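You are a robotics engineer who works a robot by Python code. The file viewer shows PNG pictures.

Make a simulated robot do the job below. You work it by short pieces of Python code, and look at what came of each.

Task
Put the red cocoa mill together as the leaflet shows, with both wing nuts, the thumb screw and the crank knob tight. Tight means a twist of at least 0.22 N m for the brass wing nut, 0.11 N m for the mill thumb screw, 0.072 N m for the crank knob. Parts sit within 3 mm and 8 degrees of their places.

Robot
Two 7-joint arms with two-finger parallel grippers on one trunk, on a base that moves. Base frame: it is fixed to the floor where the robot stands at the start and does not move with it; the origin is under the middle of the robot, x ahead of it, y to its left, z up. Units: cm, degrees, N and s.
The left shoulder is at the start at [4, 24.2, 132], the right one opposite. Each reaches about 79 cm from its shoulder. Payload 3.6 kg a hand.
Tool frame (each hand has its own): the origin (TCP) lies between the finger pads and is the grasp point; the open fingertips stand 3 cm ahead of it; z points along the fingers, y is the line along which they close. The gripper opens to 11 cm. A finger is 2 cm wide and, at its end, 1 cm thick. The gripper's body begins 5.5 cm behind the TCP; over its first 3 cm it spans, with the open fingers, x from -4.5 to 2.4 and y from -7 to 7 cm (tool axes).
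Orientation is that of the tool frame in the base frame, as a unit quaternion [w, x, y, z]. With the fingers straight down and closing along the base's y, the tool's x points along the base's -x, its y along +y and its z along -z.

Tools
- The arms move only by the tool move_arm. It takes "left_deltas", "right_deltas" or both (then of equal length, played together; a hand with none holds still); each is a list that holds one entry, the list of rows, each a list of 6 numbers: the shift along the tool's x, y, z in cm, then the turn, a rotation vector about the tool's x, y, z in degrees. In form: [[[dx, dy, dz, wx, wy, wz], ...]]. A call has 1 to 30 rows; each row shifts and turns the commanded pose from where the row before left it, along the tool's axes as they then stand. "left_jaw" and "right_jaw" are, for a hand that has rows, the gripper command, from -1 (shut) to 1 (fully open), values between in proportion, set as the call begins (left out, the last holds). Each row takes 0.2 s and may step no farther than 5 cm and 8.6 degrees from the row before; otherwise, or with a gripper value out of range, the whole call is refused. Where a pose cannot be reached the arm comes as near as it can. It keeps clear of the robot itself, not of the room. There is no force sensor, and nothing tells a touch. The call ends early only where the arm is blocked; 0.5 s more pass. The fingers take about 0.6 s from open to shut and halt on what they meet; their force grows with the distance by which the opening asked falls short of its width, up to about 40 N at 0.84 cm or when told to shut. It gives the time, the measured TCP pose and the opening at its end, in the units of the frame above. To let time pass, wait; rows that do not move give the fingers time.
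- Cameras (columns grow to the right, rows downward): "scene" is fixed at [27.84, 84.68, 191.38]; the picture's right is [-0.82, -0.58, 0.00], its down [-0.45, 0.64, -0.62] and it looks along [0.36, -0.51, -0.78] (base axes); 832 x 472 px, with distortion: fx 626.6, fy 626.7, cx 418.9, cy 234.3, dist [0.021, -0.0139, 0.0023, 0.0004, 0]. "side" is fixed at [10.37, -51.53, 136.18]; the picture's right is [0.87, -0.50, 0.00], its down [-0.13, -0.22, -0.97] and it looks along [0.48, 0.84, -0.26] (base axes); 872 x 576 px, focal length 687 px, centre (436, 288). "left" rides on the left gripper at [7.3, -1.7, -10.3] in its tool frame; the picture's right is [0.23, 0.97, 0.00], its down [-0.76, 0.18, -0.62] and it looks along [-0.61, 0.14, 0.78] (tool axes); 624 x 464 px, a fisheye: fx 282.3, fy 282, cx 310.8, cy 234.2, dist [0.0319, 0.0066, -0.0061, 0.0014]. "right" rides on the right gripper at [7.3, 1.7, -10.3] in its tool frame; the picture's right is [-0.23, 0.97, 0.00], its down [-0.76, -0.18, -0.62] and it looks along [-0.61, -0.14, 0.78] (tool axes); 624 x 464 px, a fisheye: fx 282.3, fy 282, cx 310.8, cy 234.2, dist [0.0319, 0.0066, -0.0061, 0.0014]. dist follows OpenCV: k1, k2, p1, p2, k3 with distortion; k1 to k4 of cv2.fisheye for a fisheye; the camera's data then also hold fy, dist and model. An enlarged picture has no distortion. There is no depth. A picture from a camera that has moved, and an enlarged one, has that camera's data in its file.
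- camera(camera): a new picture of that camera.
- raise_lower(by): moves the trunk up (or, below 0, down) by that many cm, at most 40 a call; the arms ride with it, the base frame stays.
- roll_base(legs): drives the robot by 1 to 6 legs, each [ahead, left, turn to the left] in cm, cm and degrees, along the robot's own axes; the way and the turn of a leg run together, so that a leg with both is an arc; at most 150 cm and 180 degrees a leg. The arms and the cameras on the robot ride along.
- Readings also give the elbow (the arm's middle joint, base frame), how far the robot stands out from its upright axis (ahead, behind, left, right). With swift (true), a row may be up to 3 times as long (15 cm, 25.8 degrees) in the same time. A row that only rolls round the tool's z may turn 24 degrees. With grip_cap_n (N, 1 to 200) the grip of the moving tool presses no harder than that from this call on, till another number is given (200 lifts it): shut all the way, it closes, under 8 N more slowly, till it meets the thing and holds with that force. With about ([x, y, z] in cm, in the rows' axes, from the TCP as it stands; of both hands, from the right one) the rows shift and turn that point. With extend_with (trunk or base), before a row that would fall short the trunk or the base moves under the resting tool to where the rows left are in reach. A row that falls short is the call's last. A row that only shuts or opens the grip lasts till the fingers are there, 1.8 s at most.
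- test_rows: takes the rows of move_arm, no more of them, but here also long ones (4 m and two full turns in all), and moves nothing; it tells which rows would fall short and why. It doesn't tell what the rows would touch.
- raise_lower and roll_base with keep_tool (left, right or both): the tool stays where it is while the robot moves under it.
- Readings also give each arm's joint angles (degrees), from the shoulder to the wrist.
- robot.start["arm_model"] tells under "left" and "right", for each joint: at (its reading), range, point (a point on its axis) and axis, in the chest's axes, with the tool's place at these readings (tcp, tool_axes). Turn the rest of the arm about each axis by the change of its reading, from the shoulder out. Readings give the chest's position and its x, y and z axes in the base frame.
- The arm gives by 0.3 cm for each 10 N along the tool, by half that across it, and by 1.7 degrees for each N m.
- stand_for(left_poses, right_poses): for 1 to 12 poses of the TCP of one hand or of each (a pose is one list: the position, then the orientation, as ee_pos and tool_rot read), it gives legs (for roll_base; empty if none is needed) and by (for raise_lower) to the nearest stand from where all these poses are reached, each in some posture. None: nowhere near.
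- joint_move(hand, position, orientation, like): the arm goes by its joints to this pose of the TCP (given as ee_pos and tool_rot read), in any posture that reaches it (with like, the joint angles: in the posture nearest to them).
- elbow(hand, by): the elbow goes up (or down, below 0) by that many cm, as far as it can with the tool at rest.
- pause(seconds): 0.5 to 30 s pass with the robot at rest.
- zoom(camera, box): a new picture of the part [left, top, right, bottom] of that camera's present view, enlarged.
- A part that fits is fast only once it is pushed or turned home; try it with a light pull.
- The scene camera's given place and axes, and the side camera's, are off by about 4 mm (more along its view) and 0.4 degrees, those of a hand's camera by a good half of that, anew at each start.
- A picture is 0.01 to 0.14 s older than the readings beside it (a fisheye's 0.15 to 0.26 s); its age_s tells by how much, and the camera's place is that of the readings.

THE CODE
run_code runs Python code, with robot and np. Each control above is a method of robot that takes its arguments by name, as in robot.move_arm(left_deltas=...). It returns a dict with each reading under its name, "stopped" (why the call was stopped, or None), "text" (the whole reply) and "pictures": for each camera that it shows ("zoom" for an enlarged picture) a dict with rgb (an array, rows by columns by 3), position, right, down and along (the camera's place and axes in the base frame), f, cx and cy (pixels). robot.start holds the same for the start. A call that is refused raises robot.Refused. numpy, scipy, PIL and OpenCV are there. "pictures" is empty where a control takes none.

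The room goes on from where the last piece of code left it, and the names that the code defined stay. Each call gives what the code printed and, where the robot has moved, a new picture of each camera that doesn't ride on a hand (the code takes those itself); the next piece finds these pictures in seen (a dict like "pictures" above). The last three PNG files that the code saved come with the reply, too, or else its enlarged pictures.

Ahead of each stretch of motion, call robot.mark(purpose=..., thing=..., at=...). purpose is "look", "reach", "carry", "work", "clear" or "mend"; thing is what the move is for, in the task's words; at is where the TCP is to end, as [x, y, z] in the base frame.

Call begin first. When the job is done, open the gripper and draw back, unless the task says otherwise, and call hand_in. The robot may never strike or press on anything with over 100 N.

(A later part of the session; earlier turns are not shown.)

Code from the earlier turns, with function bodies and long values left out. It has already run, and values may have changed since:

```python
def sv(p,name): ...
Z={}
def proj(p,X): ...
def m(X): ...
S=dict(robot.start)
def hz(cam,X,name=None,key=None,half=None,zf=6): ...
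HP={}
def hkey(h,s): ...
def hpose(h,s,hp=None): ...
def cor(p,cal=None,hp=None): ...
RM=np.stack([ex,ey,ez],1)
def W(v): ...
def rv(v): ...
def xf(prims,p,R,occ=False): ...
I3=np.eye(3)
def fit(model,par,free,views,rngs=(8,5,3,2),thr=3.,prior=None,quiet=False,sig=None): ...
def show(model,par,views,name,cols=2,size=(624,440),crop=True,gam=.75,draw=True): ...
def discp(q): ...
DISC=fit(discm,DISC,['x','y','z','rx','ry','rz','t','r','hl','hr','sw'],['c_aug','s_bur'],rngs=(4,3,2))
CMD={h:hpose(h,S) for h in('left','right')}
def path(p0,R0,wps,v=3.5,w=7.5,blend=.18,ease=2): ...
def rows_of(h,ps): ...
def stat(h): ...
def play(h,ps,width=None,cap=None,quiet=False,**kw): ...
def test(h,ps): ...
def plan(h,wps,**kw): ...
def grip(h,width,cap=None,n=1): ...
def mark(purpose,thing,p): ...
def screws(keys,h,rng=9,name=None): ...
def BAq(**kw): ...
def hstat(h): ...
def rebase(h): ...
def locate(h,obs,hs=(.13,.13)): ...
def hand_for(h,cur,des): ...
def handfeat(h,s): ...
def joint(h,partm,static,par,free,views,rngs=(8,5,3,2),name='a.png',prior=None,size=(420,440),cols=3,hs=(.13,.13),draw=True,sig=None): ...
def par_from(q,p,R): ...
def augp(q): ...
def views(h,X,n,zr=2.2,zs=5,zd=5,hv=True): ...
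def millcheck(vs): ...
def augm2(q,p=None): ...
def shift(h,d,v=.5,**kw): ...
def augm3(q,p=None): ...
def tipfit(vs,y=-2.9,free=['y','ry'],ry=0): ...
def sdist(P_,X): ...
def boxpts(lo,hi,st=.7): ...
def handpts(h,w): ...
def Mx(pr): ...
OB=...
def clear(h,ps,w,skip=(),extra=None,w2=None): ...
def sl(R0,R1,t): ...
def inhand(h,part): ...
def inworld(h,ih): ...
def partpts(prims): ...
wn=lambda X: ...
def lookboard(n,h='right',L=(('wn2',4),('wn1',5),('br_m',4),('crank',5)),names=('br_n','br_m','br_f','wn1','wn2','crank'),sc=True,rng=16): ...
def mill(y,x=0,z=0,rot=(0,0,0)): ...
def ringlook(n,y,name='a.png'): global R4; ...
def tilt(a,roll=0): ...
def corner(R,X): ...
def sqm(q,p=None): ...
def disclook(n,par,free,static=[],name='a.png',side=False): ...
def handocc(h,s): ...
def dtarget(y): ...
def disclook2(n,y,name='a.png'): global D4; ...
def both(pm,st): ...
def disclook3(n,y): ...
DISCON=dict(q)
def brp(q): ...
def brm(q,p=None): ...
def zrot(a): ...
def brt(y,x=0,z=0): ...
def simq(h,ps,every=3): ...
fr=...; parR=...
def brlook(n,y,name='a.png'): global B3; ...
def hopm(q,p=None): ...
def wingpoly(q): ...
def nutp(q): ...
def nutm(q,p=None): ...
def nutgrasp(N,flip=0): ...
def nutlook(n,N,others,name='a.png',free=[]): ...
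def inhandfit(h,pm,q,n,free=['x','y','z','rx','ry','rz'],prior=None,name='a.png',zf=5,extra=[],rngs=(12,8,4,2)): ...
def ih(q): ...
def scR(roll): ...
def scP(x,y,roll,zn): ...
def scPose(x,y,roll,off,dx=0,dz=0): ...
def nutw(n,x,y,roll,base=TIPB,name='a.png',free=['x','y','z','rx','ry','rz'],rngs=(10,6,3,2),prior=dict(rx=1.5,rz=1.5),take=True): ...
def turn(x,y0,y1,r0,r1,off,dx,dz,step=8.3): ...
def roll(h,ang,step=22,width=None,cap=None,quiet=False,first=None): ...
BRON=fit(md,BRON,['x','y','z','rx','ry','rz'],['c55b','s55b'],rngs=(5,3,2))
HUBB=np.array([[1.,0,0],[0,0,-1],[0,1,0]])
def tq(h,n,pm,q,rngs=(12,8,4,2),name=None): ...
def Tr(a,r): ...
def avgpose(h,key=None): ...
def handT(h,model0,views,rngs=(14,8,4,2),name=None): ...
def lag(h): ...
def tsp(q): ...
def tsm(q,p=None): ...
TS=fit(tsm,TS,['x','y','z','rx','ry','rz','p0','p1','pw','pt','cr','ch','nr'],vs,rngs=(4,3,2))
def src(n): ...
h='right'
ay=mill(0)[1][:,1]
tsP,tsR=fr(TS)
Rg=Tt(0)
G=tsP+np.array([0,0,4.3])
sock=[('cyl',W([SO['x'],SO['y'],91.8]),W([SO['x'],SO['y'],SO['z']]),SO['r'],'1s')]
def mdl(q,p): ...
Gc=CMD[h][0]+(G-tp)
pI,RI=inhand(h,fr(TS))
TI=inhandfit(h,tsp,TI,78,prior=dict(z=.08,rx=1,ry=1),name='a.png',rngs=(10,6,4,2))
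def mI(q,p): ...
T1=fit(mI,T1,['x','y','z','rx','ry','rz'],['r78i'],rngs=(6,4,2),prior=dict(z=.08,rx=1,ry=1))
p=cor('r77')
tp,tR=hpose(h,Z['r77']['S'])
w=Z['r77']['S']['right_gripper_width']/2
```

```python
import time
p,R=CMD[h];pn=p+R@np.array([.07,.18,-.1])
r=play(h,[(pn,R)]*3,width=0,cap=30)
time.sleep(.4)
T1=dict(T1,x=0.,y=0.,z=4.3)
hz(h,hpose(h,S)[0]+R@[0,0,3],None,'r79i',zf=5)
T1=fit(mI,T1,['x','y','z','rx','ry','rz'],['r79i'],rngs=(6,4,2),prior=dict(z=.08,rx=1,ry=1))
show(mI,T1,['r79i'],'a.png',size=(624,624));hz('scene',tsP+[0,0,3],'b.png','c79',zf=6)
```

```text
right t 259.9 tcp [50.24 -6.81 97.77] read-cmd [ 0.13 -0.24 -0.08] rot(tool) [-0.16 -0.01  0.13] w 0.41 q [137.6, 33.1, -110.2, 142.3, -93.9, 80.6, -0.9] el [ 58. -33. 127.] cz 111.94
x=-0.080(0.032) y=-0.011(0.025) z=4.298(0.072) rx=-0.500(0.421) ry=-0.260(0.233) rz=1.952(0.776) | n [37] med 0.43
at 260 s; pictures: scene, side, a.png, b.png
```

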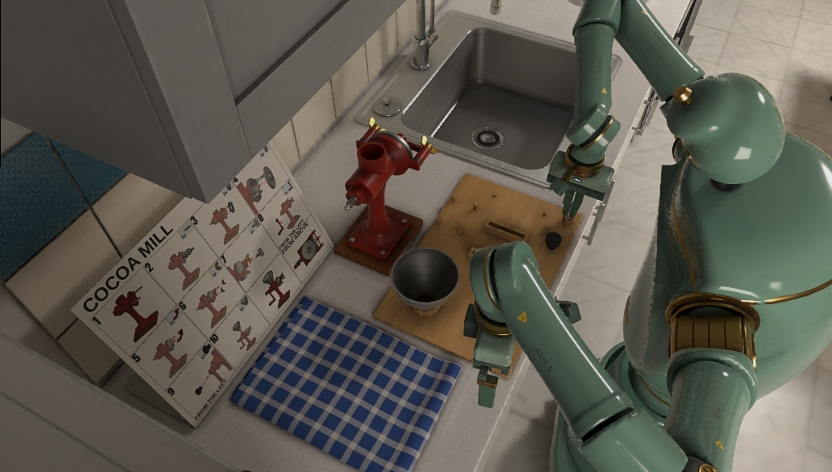

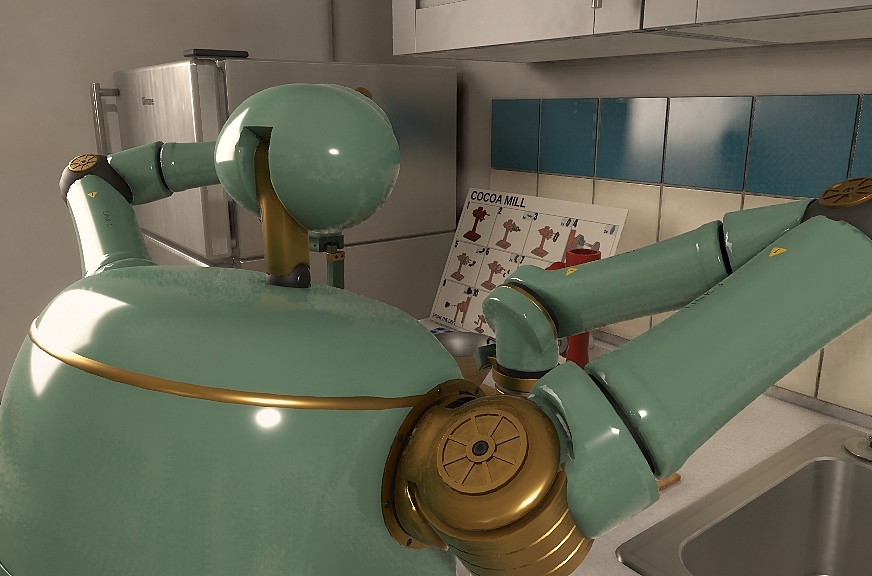

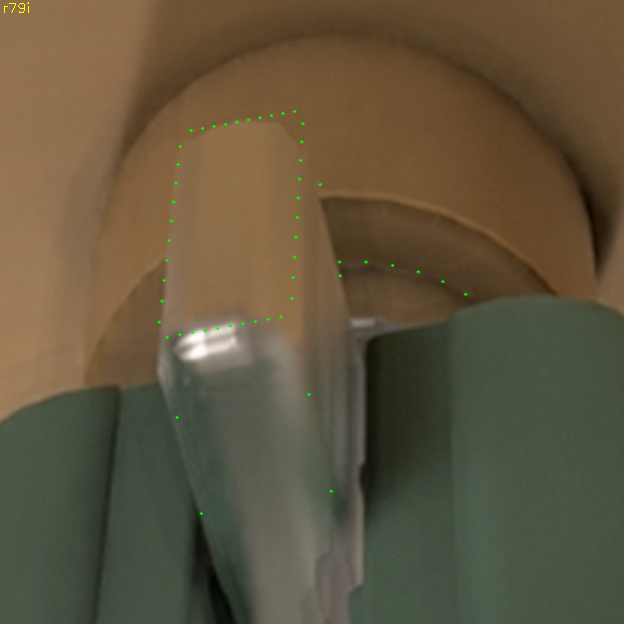

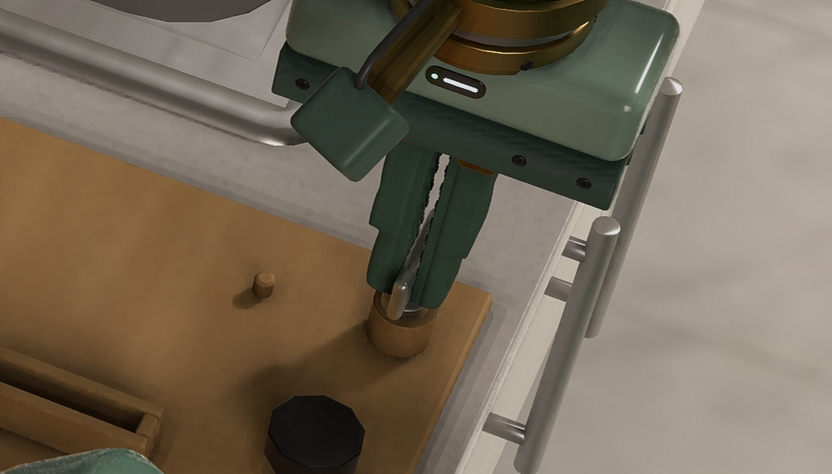

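```python
offT=np.array([0.,0.,4.3])
goal=scPose(0.036,-8.0,-62,offT,0,-.06)
mark('carry','mill thumb screw',scPose(0.036,-6.4,-62,offT,0,-.06)[0])
p,R=CMD[h]
ps=[(p+[0,0,z],R) for z in(.15,.4,.7,1.05,1.45,1.9,2.4,2.9,3.3)]
play(h,ps,width=0,cap=200)
time.sleep(.3)
hz('scene',tsP+[0,0,3],'b.png','c80',zf=6);hz(h,hpose(h,S)[0]+R@[0,0,4],'a.png','r80i',zf=5)
```

```text
right t 262.0 tcp [ 50.06  -6.71 101.06] read-cmd [-0.04 -0.14 -0.09] rot(tool) [-0.16 -0.01 -0.03] w 0.41 q [141.7, 34.4, -107.3, 140.4, -87.9, 83.8, -5.8] el [ 56. -34. 128.] cz 112.08
at 262 s; pictures: scene, side, b.png, a.png
```

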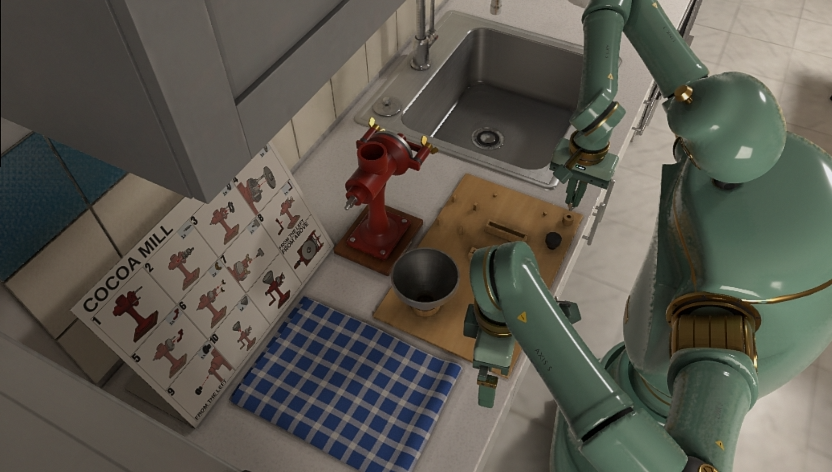

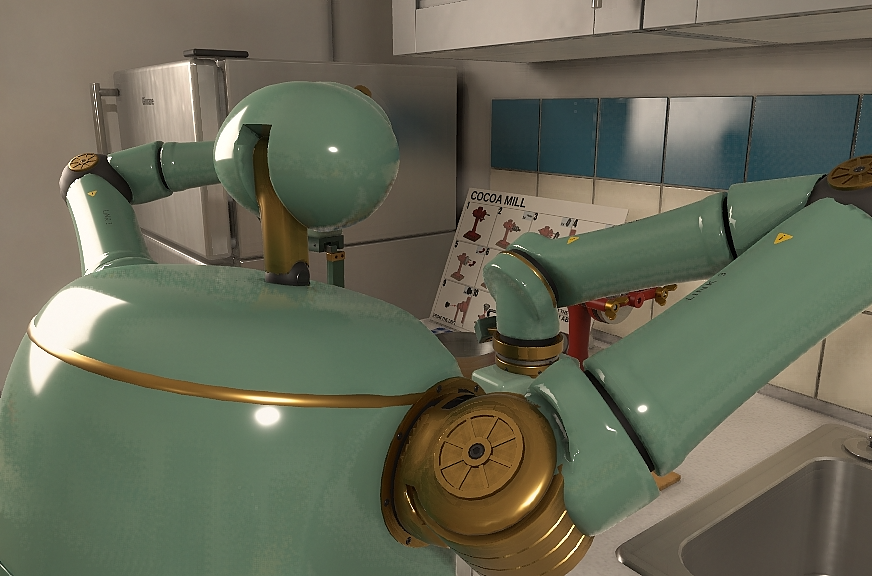

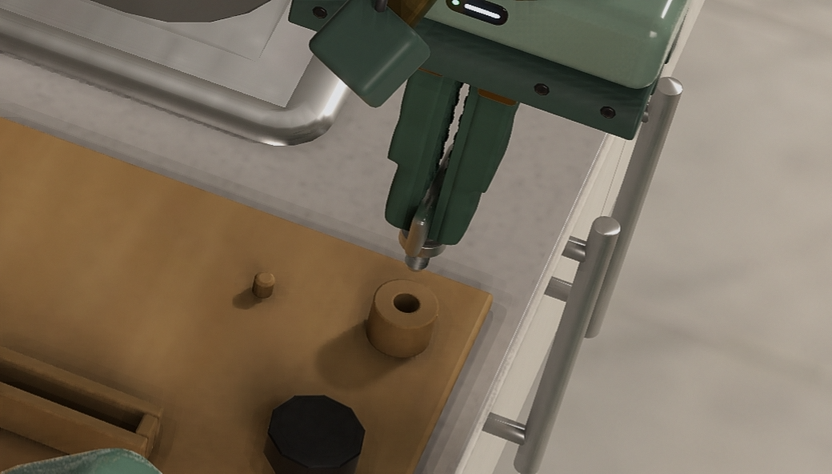

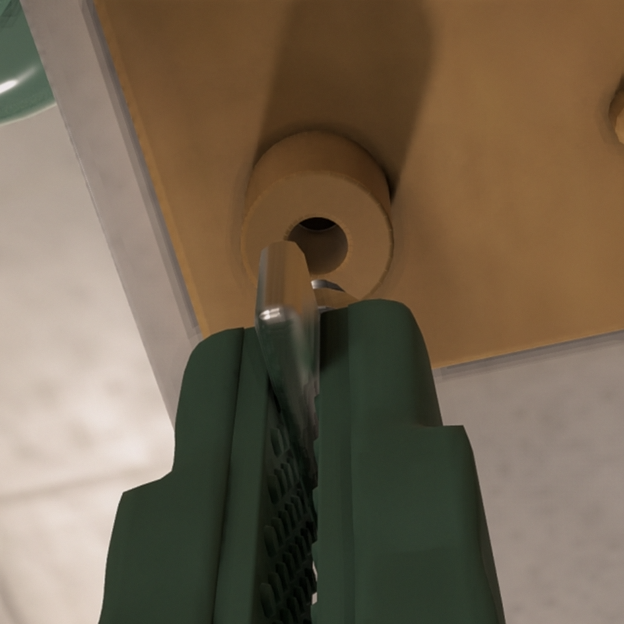

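```python
goal=scPose(0.036,-7.4,-62,offT,0,-.06)
gp,gR=goal;print(m(gp))
OB.pop('thumb');OB['sock']=sock
wps=[(W([54,-9,107]),Tr(15,-8)),(gp-4*ay+W([-8,0,.5]),Tr(75,-50)),(gp-2.5*ay,gR),goal]
ps=plan(h,wps,v=3.2,w=7.5)
ok=test(h,ps);clear(h,ps,.45,extra=boxpts((-1.9,-.8,3),(1.9,.8,5.9),.5));simq(h,ps)
```

```text
[ 82.606  -2.925 109.871]
18 rows: every row is in reach
clearance {'board': (3.87, 0), 'mill': (3.2, 17), 'auger': (2.4, 17), 'knob': (3.98, 0), 'disc': (3.22, 17), 'bridge': (0.83, 17), 'nF': (2.01, 17), 'nN': (2.1, 17), 'sock': (2.32, 0)} of 18
0 [ 142.   37. -107.  140.  -87.   84.   -9.] 0.0 [ 56. -35. 128.]
3 [ 144.   55. -104.  136.  -84.   83.  -34.] 0.0 [ 52. -44. 125.]
6 [ 136.   64. -103.  131.  -83.   68.  -53.] 0.0 [ 51. -47. 120.]
9 [124.  68. -98. 120. -69.  53. -81.] 0.0 [ 51. -48. 117.]
12 [ 106.   64.  -87.  104.  -44.   50. -122.] 0.0 [ 53. -46. 113.]
15 [  91.   50.  -75.   79.  -30.   60. -159.] 0.0 [ 58. -40. 108.]
17 [  91.   46.  -74.   76.  -30.   58. -160.] 0.0 [ 59. -38. 108.]
at 262 s; pictures: scene, side
```

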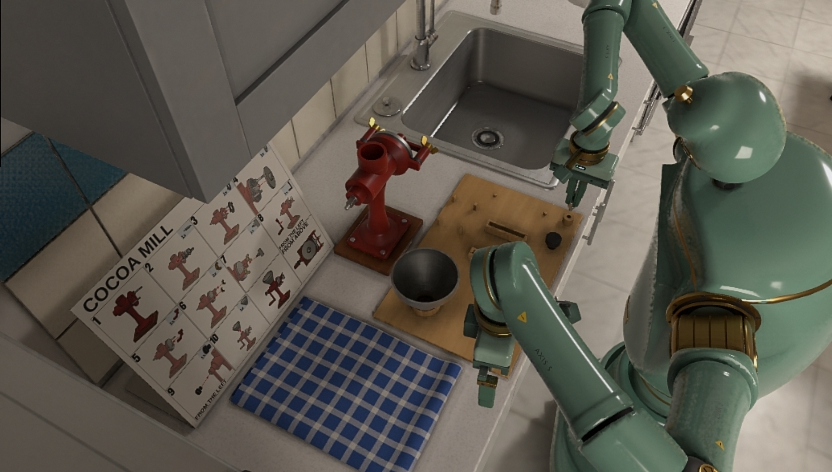

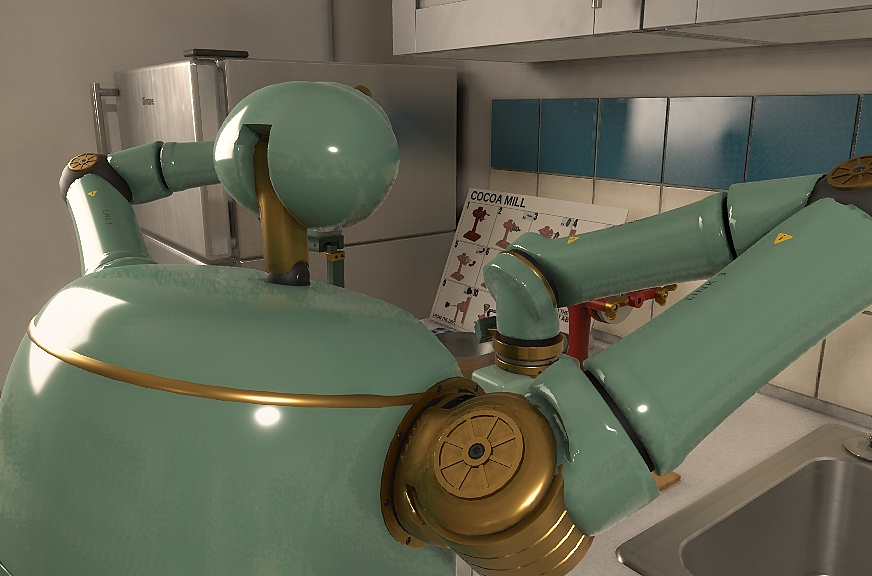

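```python
play(h,ps);time.sleep(.35)
X=mill(-6.2)[0]
ks=views(h,X,81,zr=4,zs=6,zd=6,hv=False)
sv(Z['r81'],'a.png');sv(Z['c81'],'b.png');sv(Z['s81'],'c.png')
```

```text
right t 266.0 tcp [ 82.57  -3.07 109.93] read-cmd [-0.04 -0.14  0.06] rot(tool) [ 0.2   0.21 -0.32] w 0.41 q [89.7, 45.7, -71.9, 76.2, -31.9, 58.8, -159.5] el [ 59. -38. 108.] cz 112.03
at 266 s; pictures: scene, side, a.png, b.png, c.png
```

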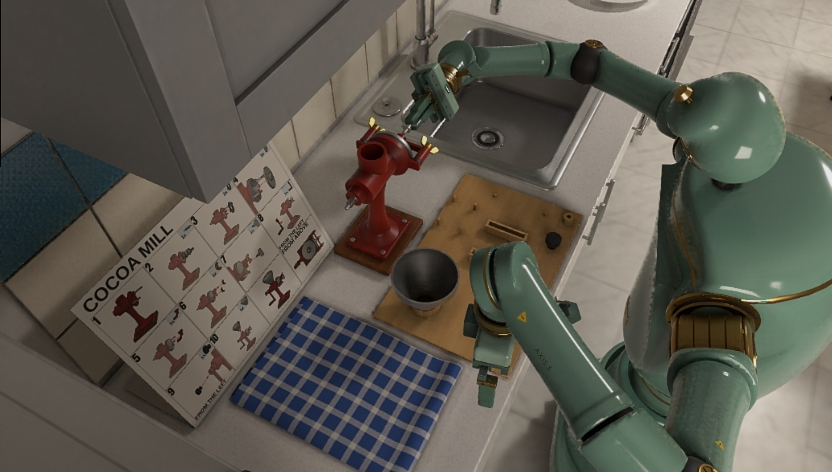

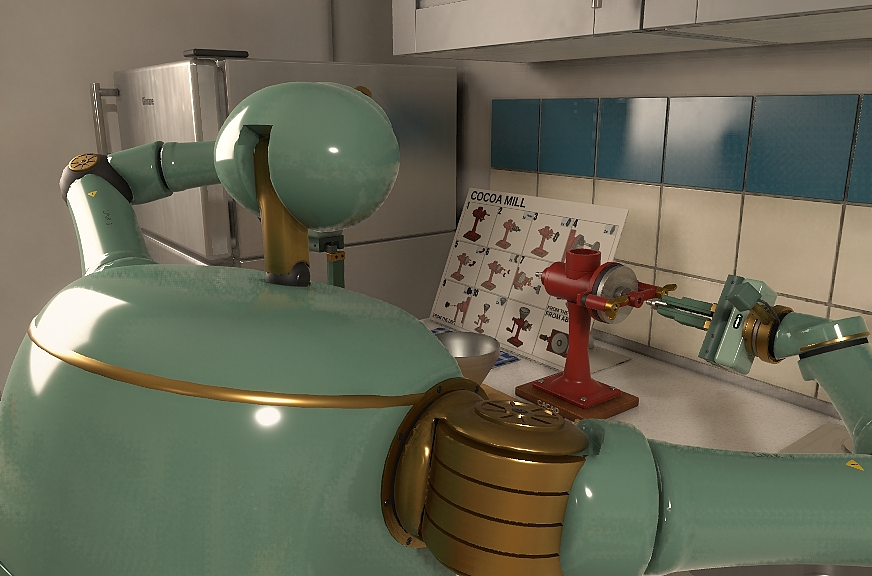

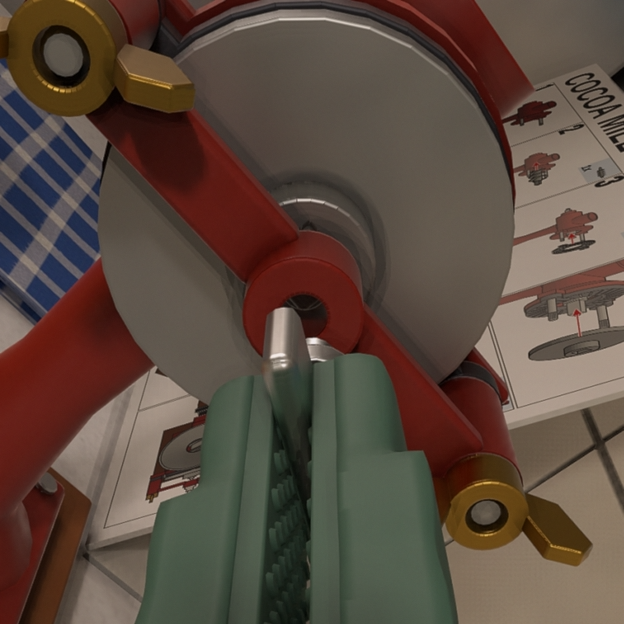

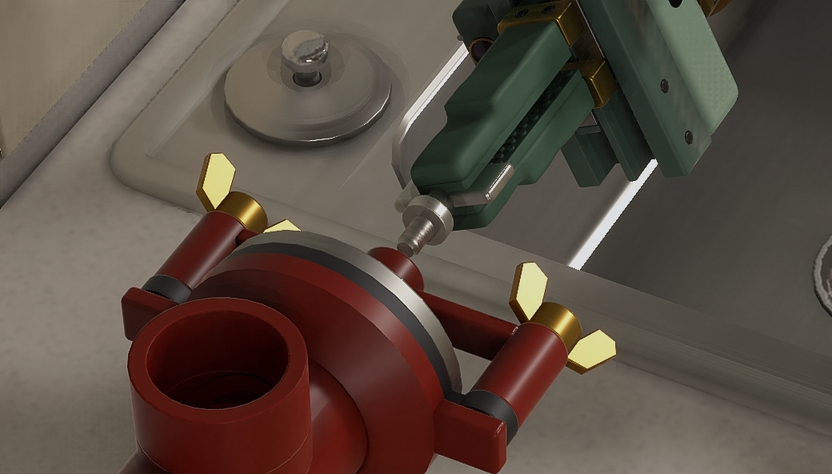

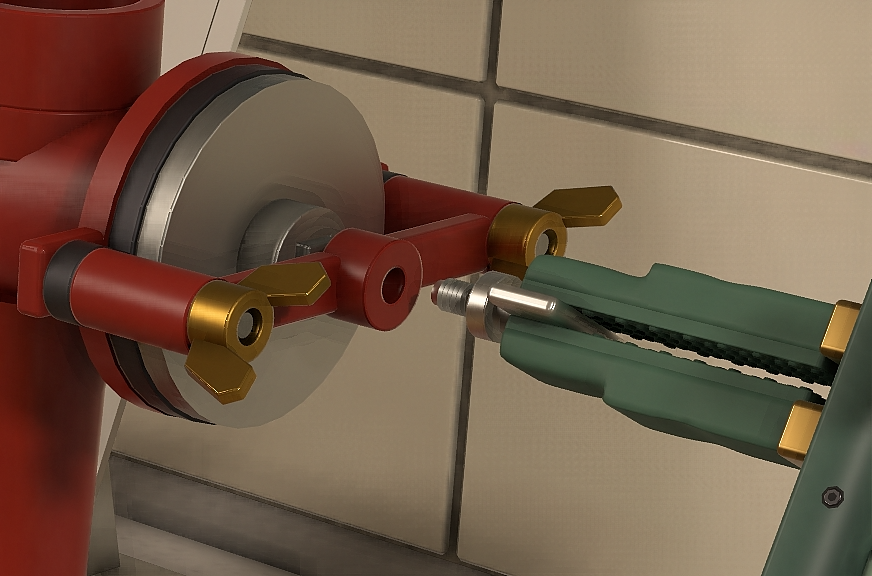

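```python
def tsp(q):
    pr=[('cyl',(0,-q['ch'],0),(0,0,0),q['cr']),('cyl',(0,-q['p0'],0),(0,-q['ch'],0),q['nr'],'s'),('box',(0,-(q['p0']+q['p1'])/2,0),(q['pw'],(q['p1']-q['p0'])/2,q['pt']),I3)]
    if q.get('sl',0)>0: pr+=[('cyl',(0,0,0),(0,q['sl']-q['tl'],0),q['sr'],'s'),('cyl',(0,q['sl']-q['tl'],0),(0,q['sl'],0),q['tr'],'1s')]
    return pr
def tsm(q,p=None): return xf(tsp(q),*fr(q))
pp,RR=inworld(h,(offT,HUBB))
B0=RM.T@scR(-62)@HUBB
TW=parR(dict(TS,sl=1.5,tl=.3,sr=.39,tr=.3),pp,RR,B0)
TW=fit(tsm,TW,['x','y','z'],['c81','s81'],rngs=(10,6,4))
TW=fit(tsm,TW,['x','y','z','rx','ry','rz','sl','sr','tr','cr','ch'],['c81','s81'],rngs=(5,3,2),prior=dict(rx=2,ry=2,rz=2,sr=.03,tr=.03))
show(tsm,TW,['c81','s81'],'a.png')
def relT(q):
    p,R=fr(q);Mo_,MR=mill(0);a=MR.T@(p-Mo_);t=MR.T@(p+R[:,1]*q['sl']-Mo_);d=MR.T@R[:,1]
    print('origin',a.round(3),'tip',t.round(3),'dir deg',np.degrees(d[[0,2]]).round(2),'roll %.1f'%np.degrees(np.arctan2((MR.T@R[:,0])[0],(MR.T@R[:,0])[2])));return a,t
relT(TW);print(inhand(h,fr(TW))[0])
bo=lambda q,p:xf([('cyl',(q['x'],q['y'],q['z']),(q['x'],q['y']+1.3,q['z']),q['r'],'0s'),('circ',(q['x'],q['y'],q['z']),(0,1,0),q['hr'])],*mill(0))+xf(tsm(TW),np.zeros(3),I3,True)+xf(discp(DISC)[:2],*fr(DISCON),True)
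BO=fit(bo,dict(x=.036,y=-4.99,z=-.06,r=1.09,hr=.43),['x','y','z','r','hr'],['c81','s81'],rngs=(5,3,2))
show(bo,BO,['c81','s81','r81'],'b.png',cols=3,size=(420,420))
```

```text
x=82.786(0.004) y=1.392(0.004) z=109.910(0.003) | n [270, 153] med 0.51
x=82.790(0.004) y=1.394(0.007) z=109.909(0.004) rx=0.379(0.198) ry=-0.056(0.259) rz=0.498(0.183) sl=1.315(0.011) sr=0.394(0.005) tr=0.293(0.005) cr=0.796(0.003) ch=0.487(0.011) | n [257, 178] med 0.30
origin [ 0.231 -7.382 -0.021] tip [ 0.22  -6.067 -0.013] dir deg [-0.5   0.38] roll -62.1
[-0.235  0.107  4.46 ]
x=0.055(0.010) y=-4.955(0.008) z=-0.079(0.005) r=1.096(0.005) hr=0.430(0.005) | n [23, 119] med 0.24
at 266 s; pictures: a.png, b.png
```

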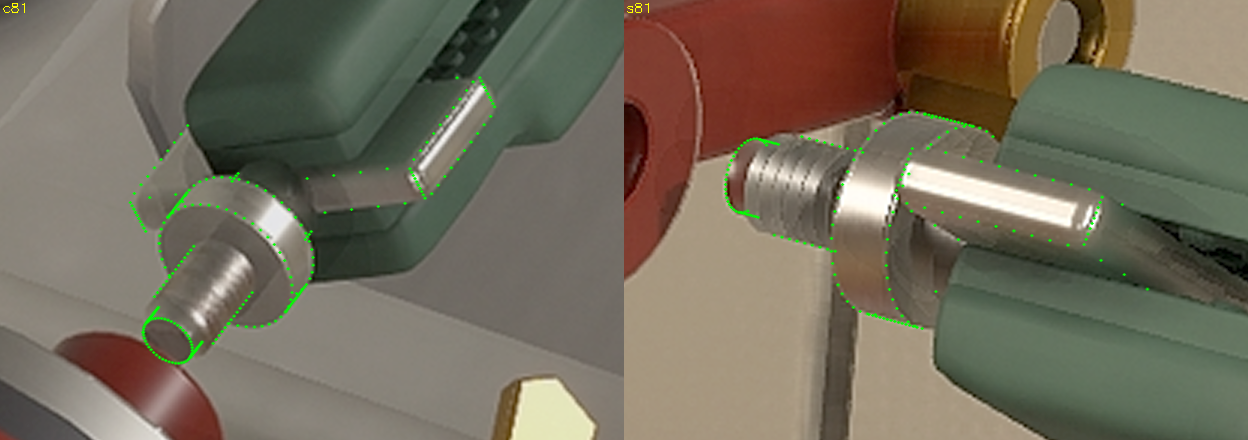

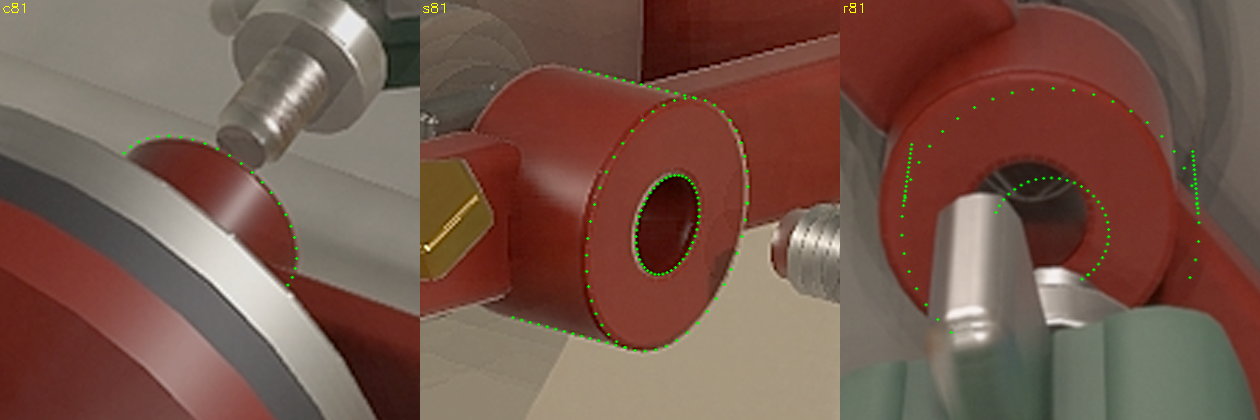

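```python
stat_=lambda: brm(BRON)+xf(discp(DISC)[:2],*fr(DISCON))+OB['nF']+OB['nN']
handT(h,stat_(),['r81'],rngs=(16,10,5,3,2),name='a.png')
print('inhand via handT',inhand(h,fr(TW))[0])
hz(h,inworld(h,(np.array([0,0,3.]),I3))[0],None,'r81i',zf=5)
T1=dict(TW,x=0.,y=0.,z=4.3,rx=0.,ry=0.,rz=0.,base=HUBB)
T1=fit(mI,T1,['x','y','z','rz'],['r81i'],rngs=(8,4,2),prior=dict(z=.03,y=.03,rz=.5))
show(mI,T1,['r81i'],'b.png',size=(624,624))
```

```text
hx=0.165(0.002) hy=0.025(0.007) hz=0.048(0.003) | n [613] med 0.53
right true [ 82.73  -3.06 109.98] true-cmd [ 0.13 -0.14  0.11] rot(M) [-0.1  -0.29  0.22]
inhand via handT [-0.105 -0.014  4.458]
x=-0.074(0.015) y=0.001(0.011) z=4.302(0.029) rz=0.854(0.406) | n [51] med 0.47
at 266 s; pictures: a.png, b.png
```

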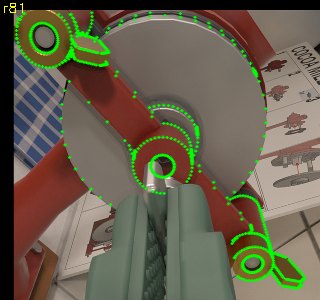

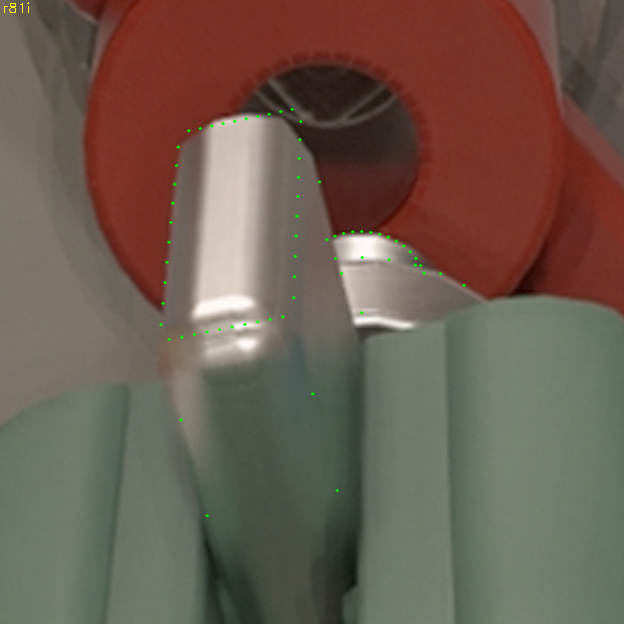

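```python
offT=np.array([-.07,0,4.3]);dxT,dzT=-.087,-.148
play(h,plan(h,[scPose(0,-6.95,-62,offT,dxT,dzT),scPose(0,-6.48,-62,offT,dxT,dzT)],v=.35,ease=1));time.sleep(.3)
BSs=lambda: xf([('cyl',(.045,-4.99,-.07),(.045,-3.6,-.07),1.09)],*mill(0),True)+xf(discp(DISC)[:2],*fr(DISCON),True)
def tsfit(n,y,roll,free=['x','y','z'],x=.04,z=-.07,name='a.png',rngs=(8,5,3,2)):
    X=mill(-6.2)[0];hz('scene',X,None,f'c{n}',zf=6);hz('side',X,None,f's{n}',zf=6)
    q=parR(TW,mill(y,x,z)[0],scR(roll)@HUBB,RM.T@scR(roll)@HUBB)
    md=lambda q,p: tsm(q)+BSs()
    q=fit(md,q,free,[f'c{n}',f's{n}'],rngs=rngs,prior=dict(rx=1,ry=3,rz=1))
    if name: show(md,q,[f'c{n}',f's{n}'],name)
    relT(q);return q
q=tsfit(82,-6.46,-62)
```

```text
right t 267.1 tcp [ 82.35  -2.1  109.94] read-cmd [-0.07 -0.1   0.12] rot(tool) [-0.02  0.01 -0.24] w 0.41 q [90.7, 45.2, -73.8, 76.9, -30.0, 57.0, -159.7] el [ 59. -38. 108.] cz 112.04
x=82.546(0.004) y=2.270(0.005) z=109.812(0.004) | n [185, 157] med 0.27
origin [-0.01  -6.506 -0.119] tip [-0.01  -5.191 -0.119] dir deg [0. 0.] roll -62.0
at 267 s; pictures: scene, side, a.png
```

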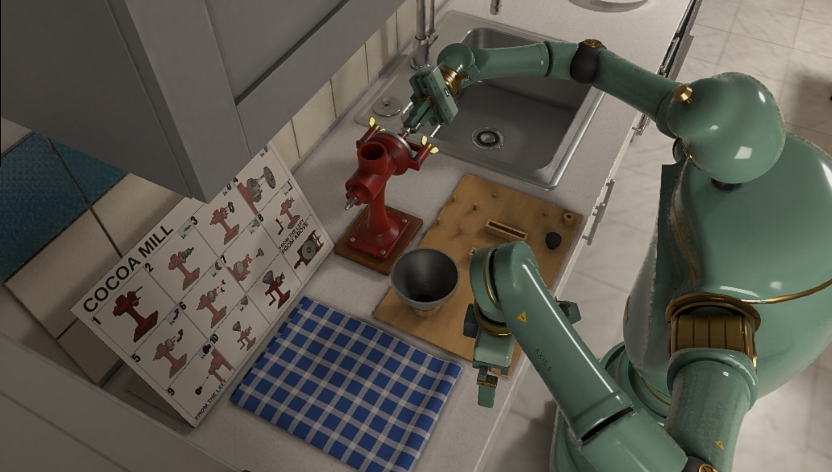

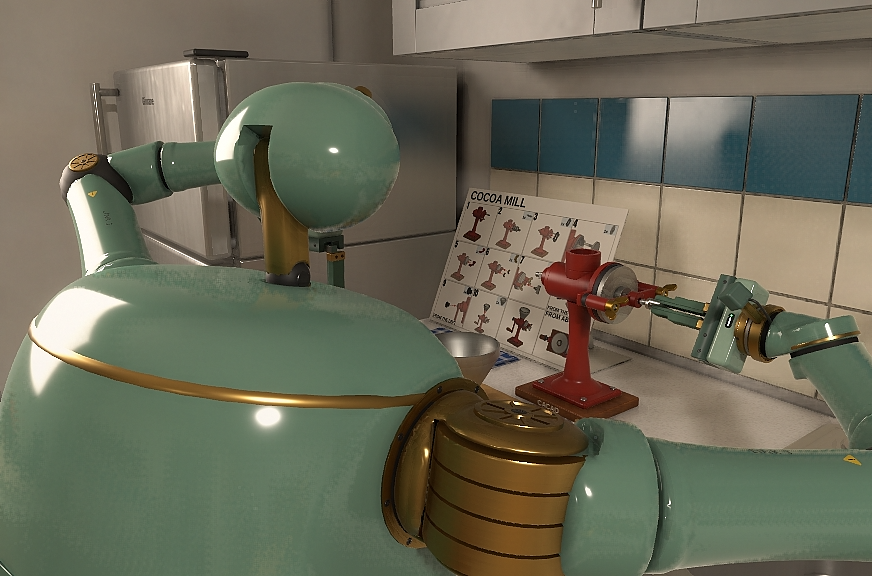

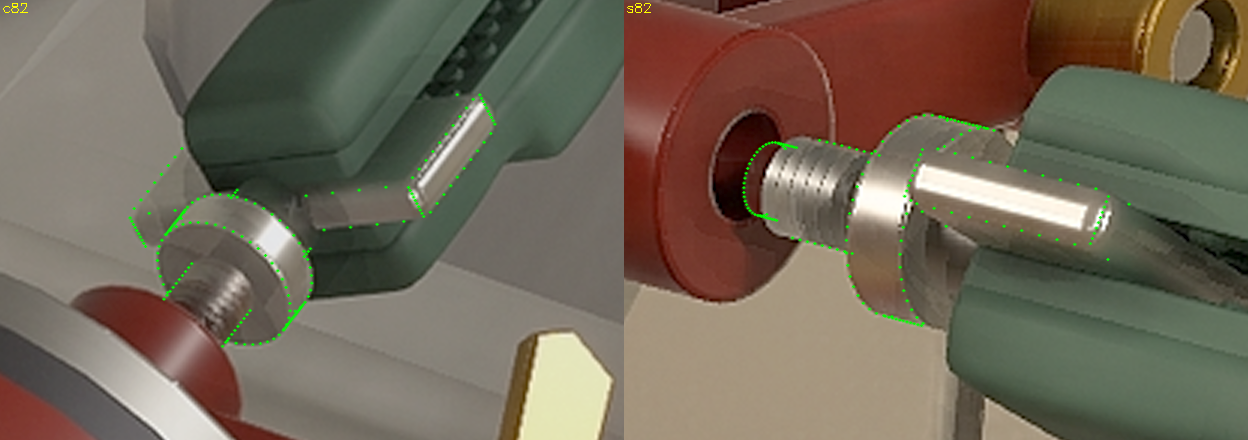

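```python
dxT+=.05;dzT+=.05
mark('work','mill thumb screw',scPose(0,-4.99,-62,offT,dxT,dzT)[0])
play(h,[scPose(0,y,-62,offT,dxT,dzT) for y in(-6.38,-6.22,-6.05,-5.88,-5.75,-5.68)]);time.sleep(.3)
q=tsfit(83,-5.72,-62)
```

```text
right t 268.6 tcp [ 82.48  -1.21 109.87] read-cmd [ 0.02 -0.01  0.  ] rot(tool) [ 0.16  0.05 -0.31] w 0.41 q [90.8, 44.1, -73.8, 76.6, -30.2, 56.0, -159.2] el [ 60. -38. 108.] cz 112.04
x=82.614(0.005) y=3.139(0.006) z=109.830(0.004) | n [150, 114] med 0.38
origin [ 0.061 -5.636 -0.101] tip [ 0.061 -4.321 -0.101] dir deg [0. 0.] roll -62.0
at 269 s; pictures: scene, side, a.png
```

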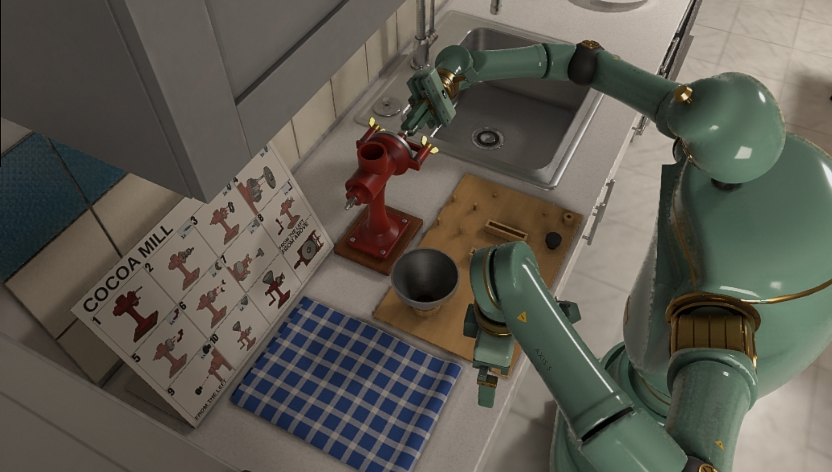

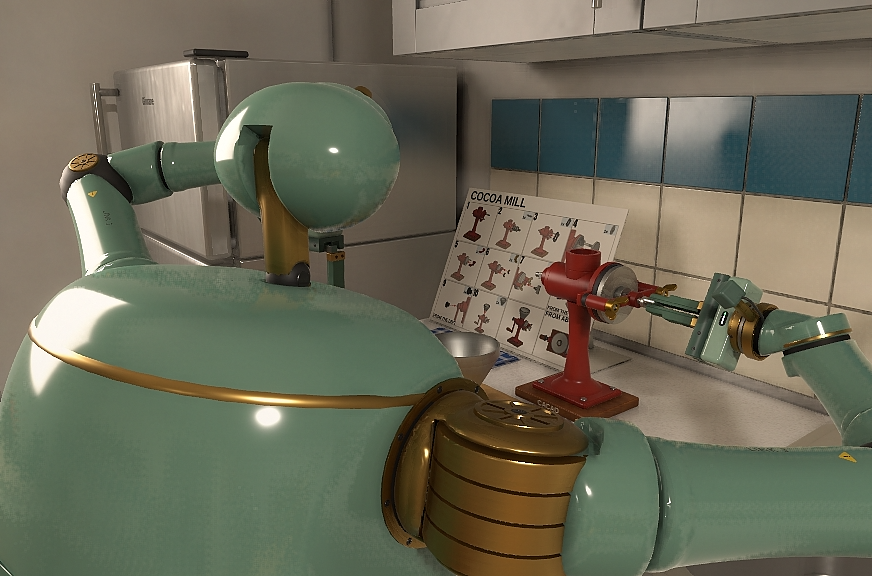

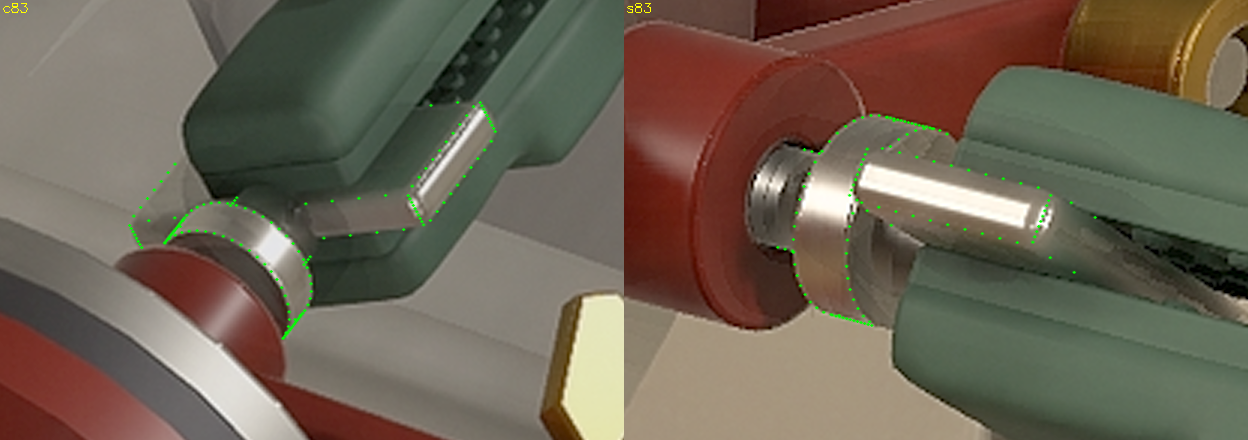

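```python
play(h,[scPose(0,y,-62,offT,dxT,dzT) for y in(-5.55,-5.42,-5.3)]);time.sleep(.3)
q=tsfit(84,-5.45,-62)
```

```text
right t 269.4 tcp [ 82.46  -1.18 109.9 ] read-cmd [-0.01 -0.35  0.03] rot(tool) [ 0.01  0.09 -0.48] w 0.41 q [90.7, 43.9, -73.7, 76.7, -30.2, 55.6, -159.1] el [ 59. -38. 107.] cz 112.03
x=82.588(0.005) y=3.286(0.006) z=109.853(0.004) | n [139, 112] med 0.39
origin [ 0.035 -5.489 -0.078] tip [ 0.035 -4.174 -0.078] dir deg [0. 0.] roll -62.0
at 269 s; pictures: scene, side, a.png
```

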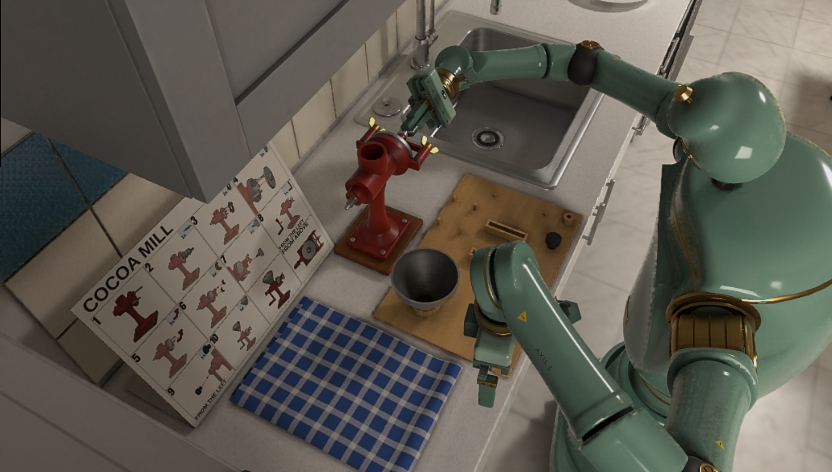

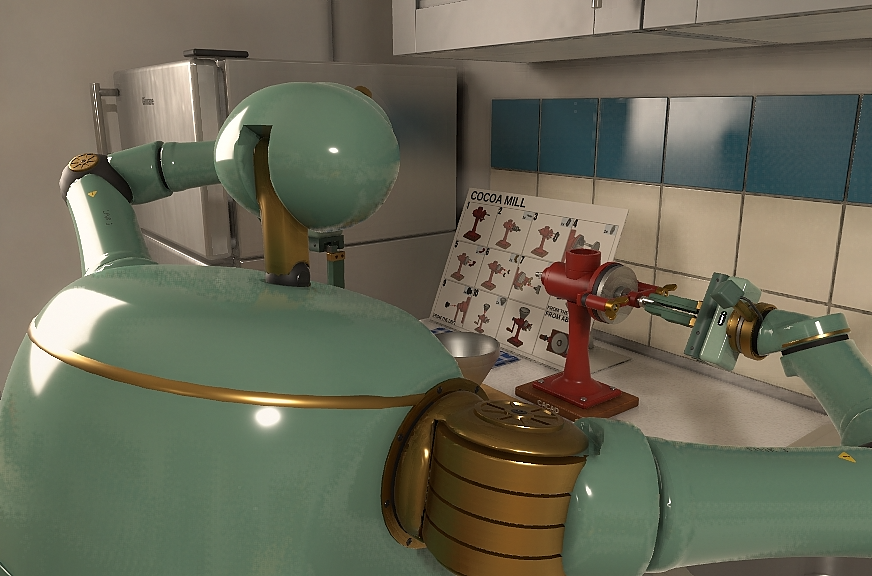

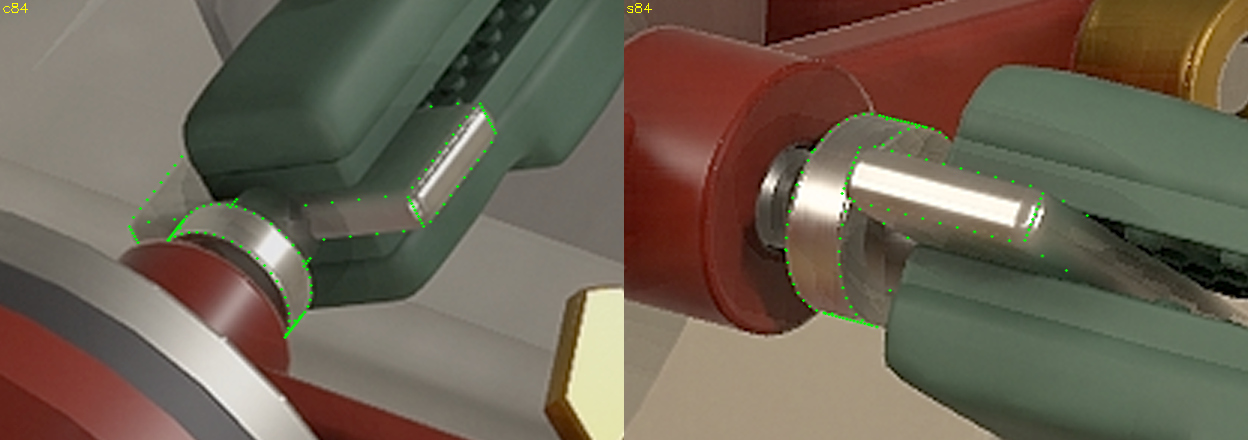

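```python
ps=turn(0,-5.3,-5.19,-62,298,offT,dxT,dzT)
clear(h,ps,.45,skip=('sock',));test(h,ps)
play(h,ps);time.sleep(.3);RL=298
q=tsfit(85,-5.37,298)
```

```text
clearance {'mill': (3.74, 34), 'auger': (3.09, 43), 'disc': (3.91, 43), 'bridge': (1.52, 43), 'nF': (2.47, 26), 'nN': (2.42, 36)} of 44
22 rows: every row is in reach
right t 278.9 tcp [ 82.47  -1.09 110.02] read-cmd [ 0.   -0.37  0.15] rot(tool) [ 0.16  0.05 -0.31] w 0.41 q [124.6, 37.6, -132.8, 76.8, 25.2, 63.6, 162.9] el [ 60. -35. 120.] cz 112.09
x=82.587(0.006) y=3.404(0.006) z=109.850(0.005) | n [126, 113] med 0.50
origin [ 0.034 -5.371 -0.081] tip [ 0.034 -4.056 -0.081] dir deg [0. 0.] roll -62.0
at 279 s; pictures: scene, side, a.png
```

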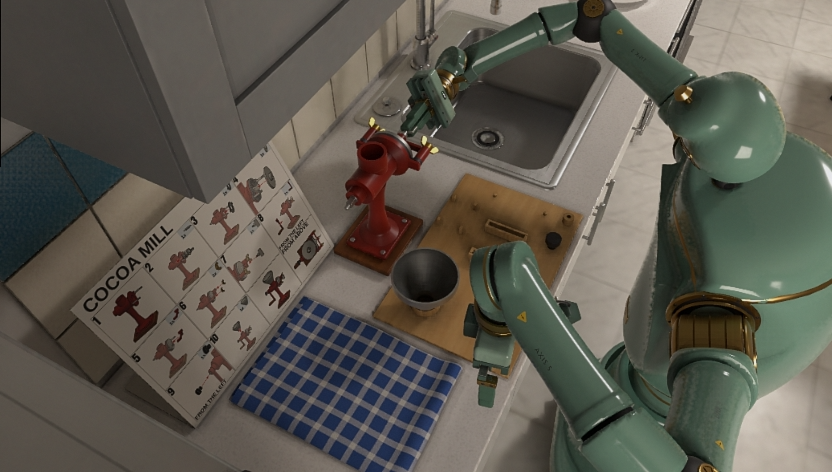

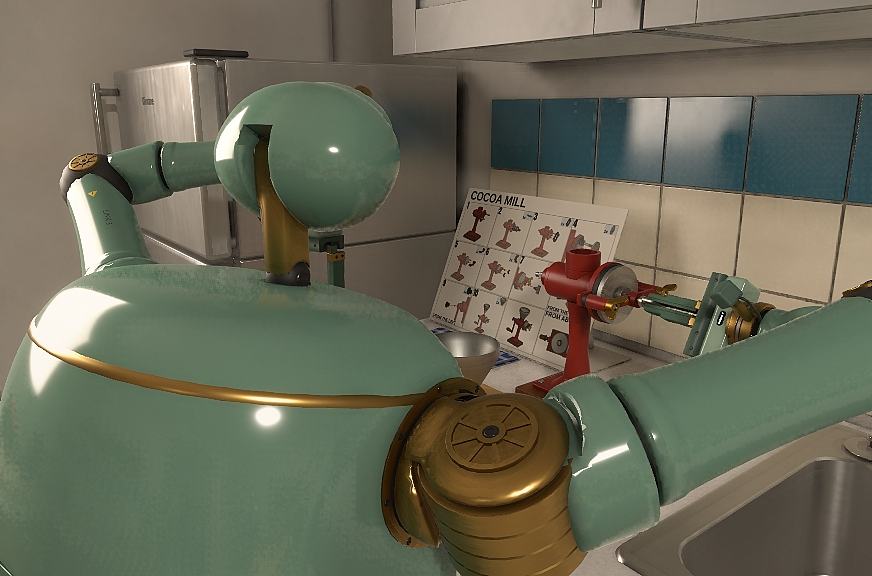

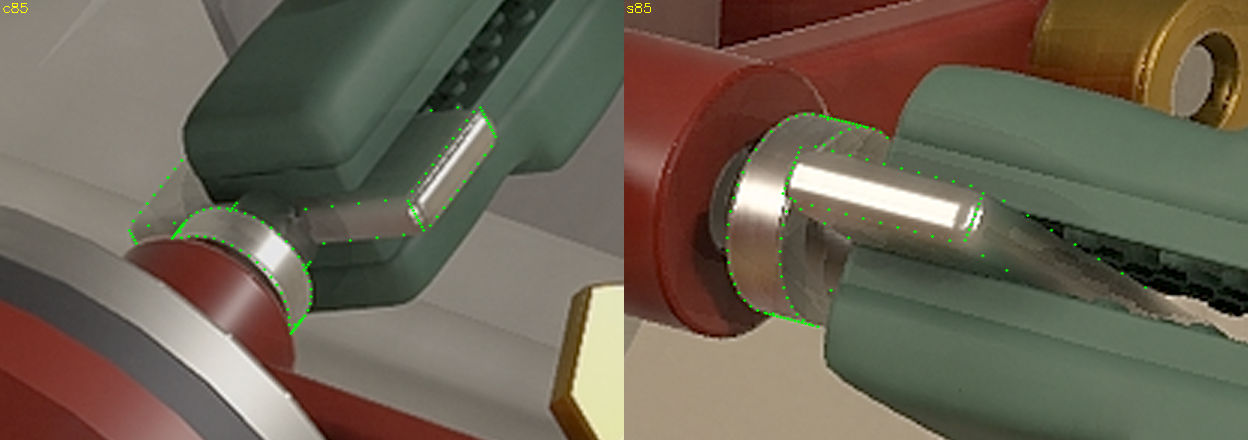

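```python
print(S["right joints allow a turn about the tool's z of"])
off0=np.array([0,0,4.3]);dxT,dzT=-.05,-.09
fp=scPose(0,-5.37,298,off0,dxT,dzT)
clear(h,[(fp[0],fp[1]@rv([0,0,-a])) for a in range(0,361,15)],4.9,skip=('sock',))
roll(h,-360,width=4.9,first=fp);time.sleep(.3)
T1=dict(T1,x=0.,y=0.,z=4.3,rz=0.)
hz(h,inworld(h,(np.array([0,0,3.]),I3))[0],None,'r86i',zf=5)
T1=fit(mI,T1,['x','y','z','rz'],['r86i'],rngs=(10,6,4,2),prior=dict(z=.05))
show(mI,T1,['r86i'],'b.png',size=(624,624))
```

```text
[10.0, -360.0]
clearance {'mill': (2.15, 9), 'auger': (3.79, 0), 'bridge': (2.07, 0), 'nF': (0.89, 6), 'nN': (0.84, 6)} of 25
right t 283.9 tcp [ 82.61  -1.16 109.88] read-cmd [ 0.1  -0.26  0.04] rot(tool) [ 0.04  0.17 -0.56] w 4.92 q [78.8, 39.3, -52.5, 76.3, -52.6, 61.5, -149.0] el [ 59. -36. 103.] cz 112.11
x=-0.013(0.014) y=0.022(0.004) z=4.413(0.028) rz=0.672(0.126) | n [160] med 0.42
at 284 s; pictures: scene, side, b.png
```

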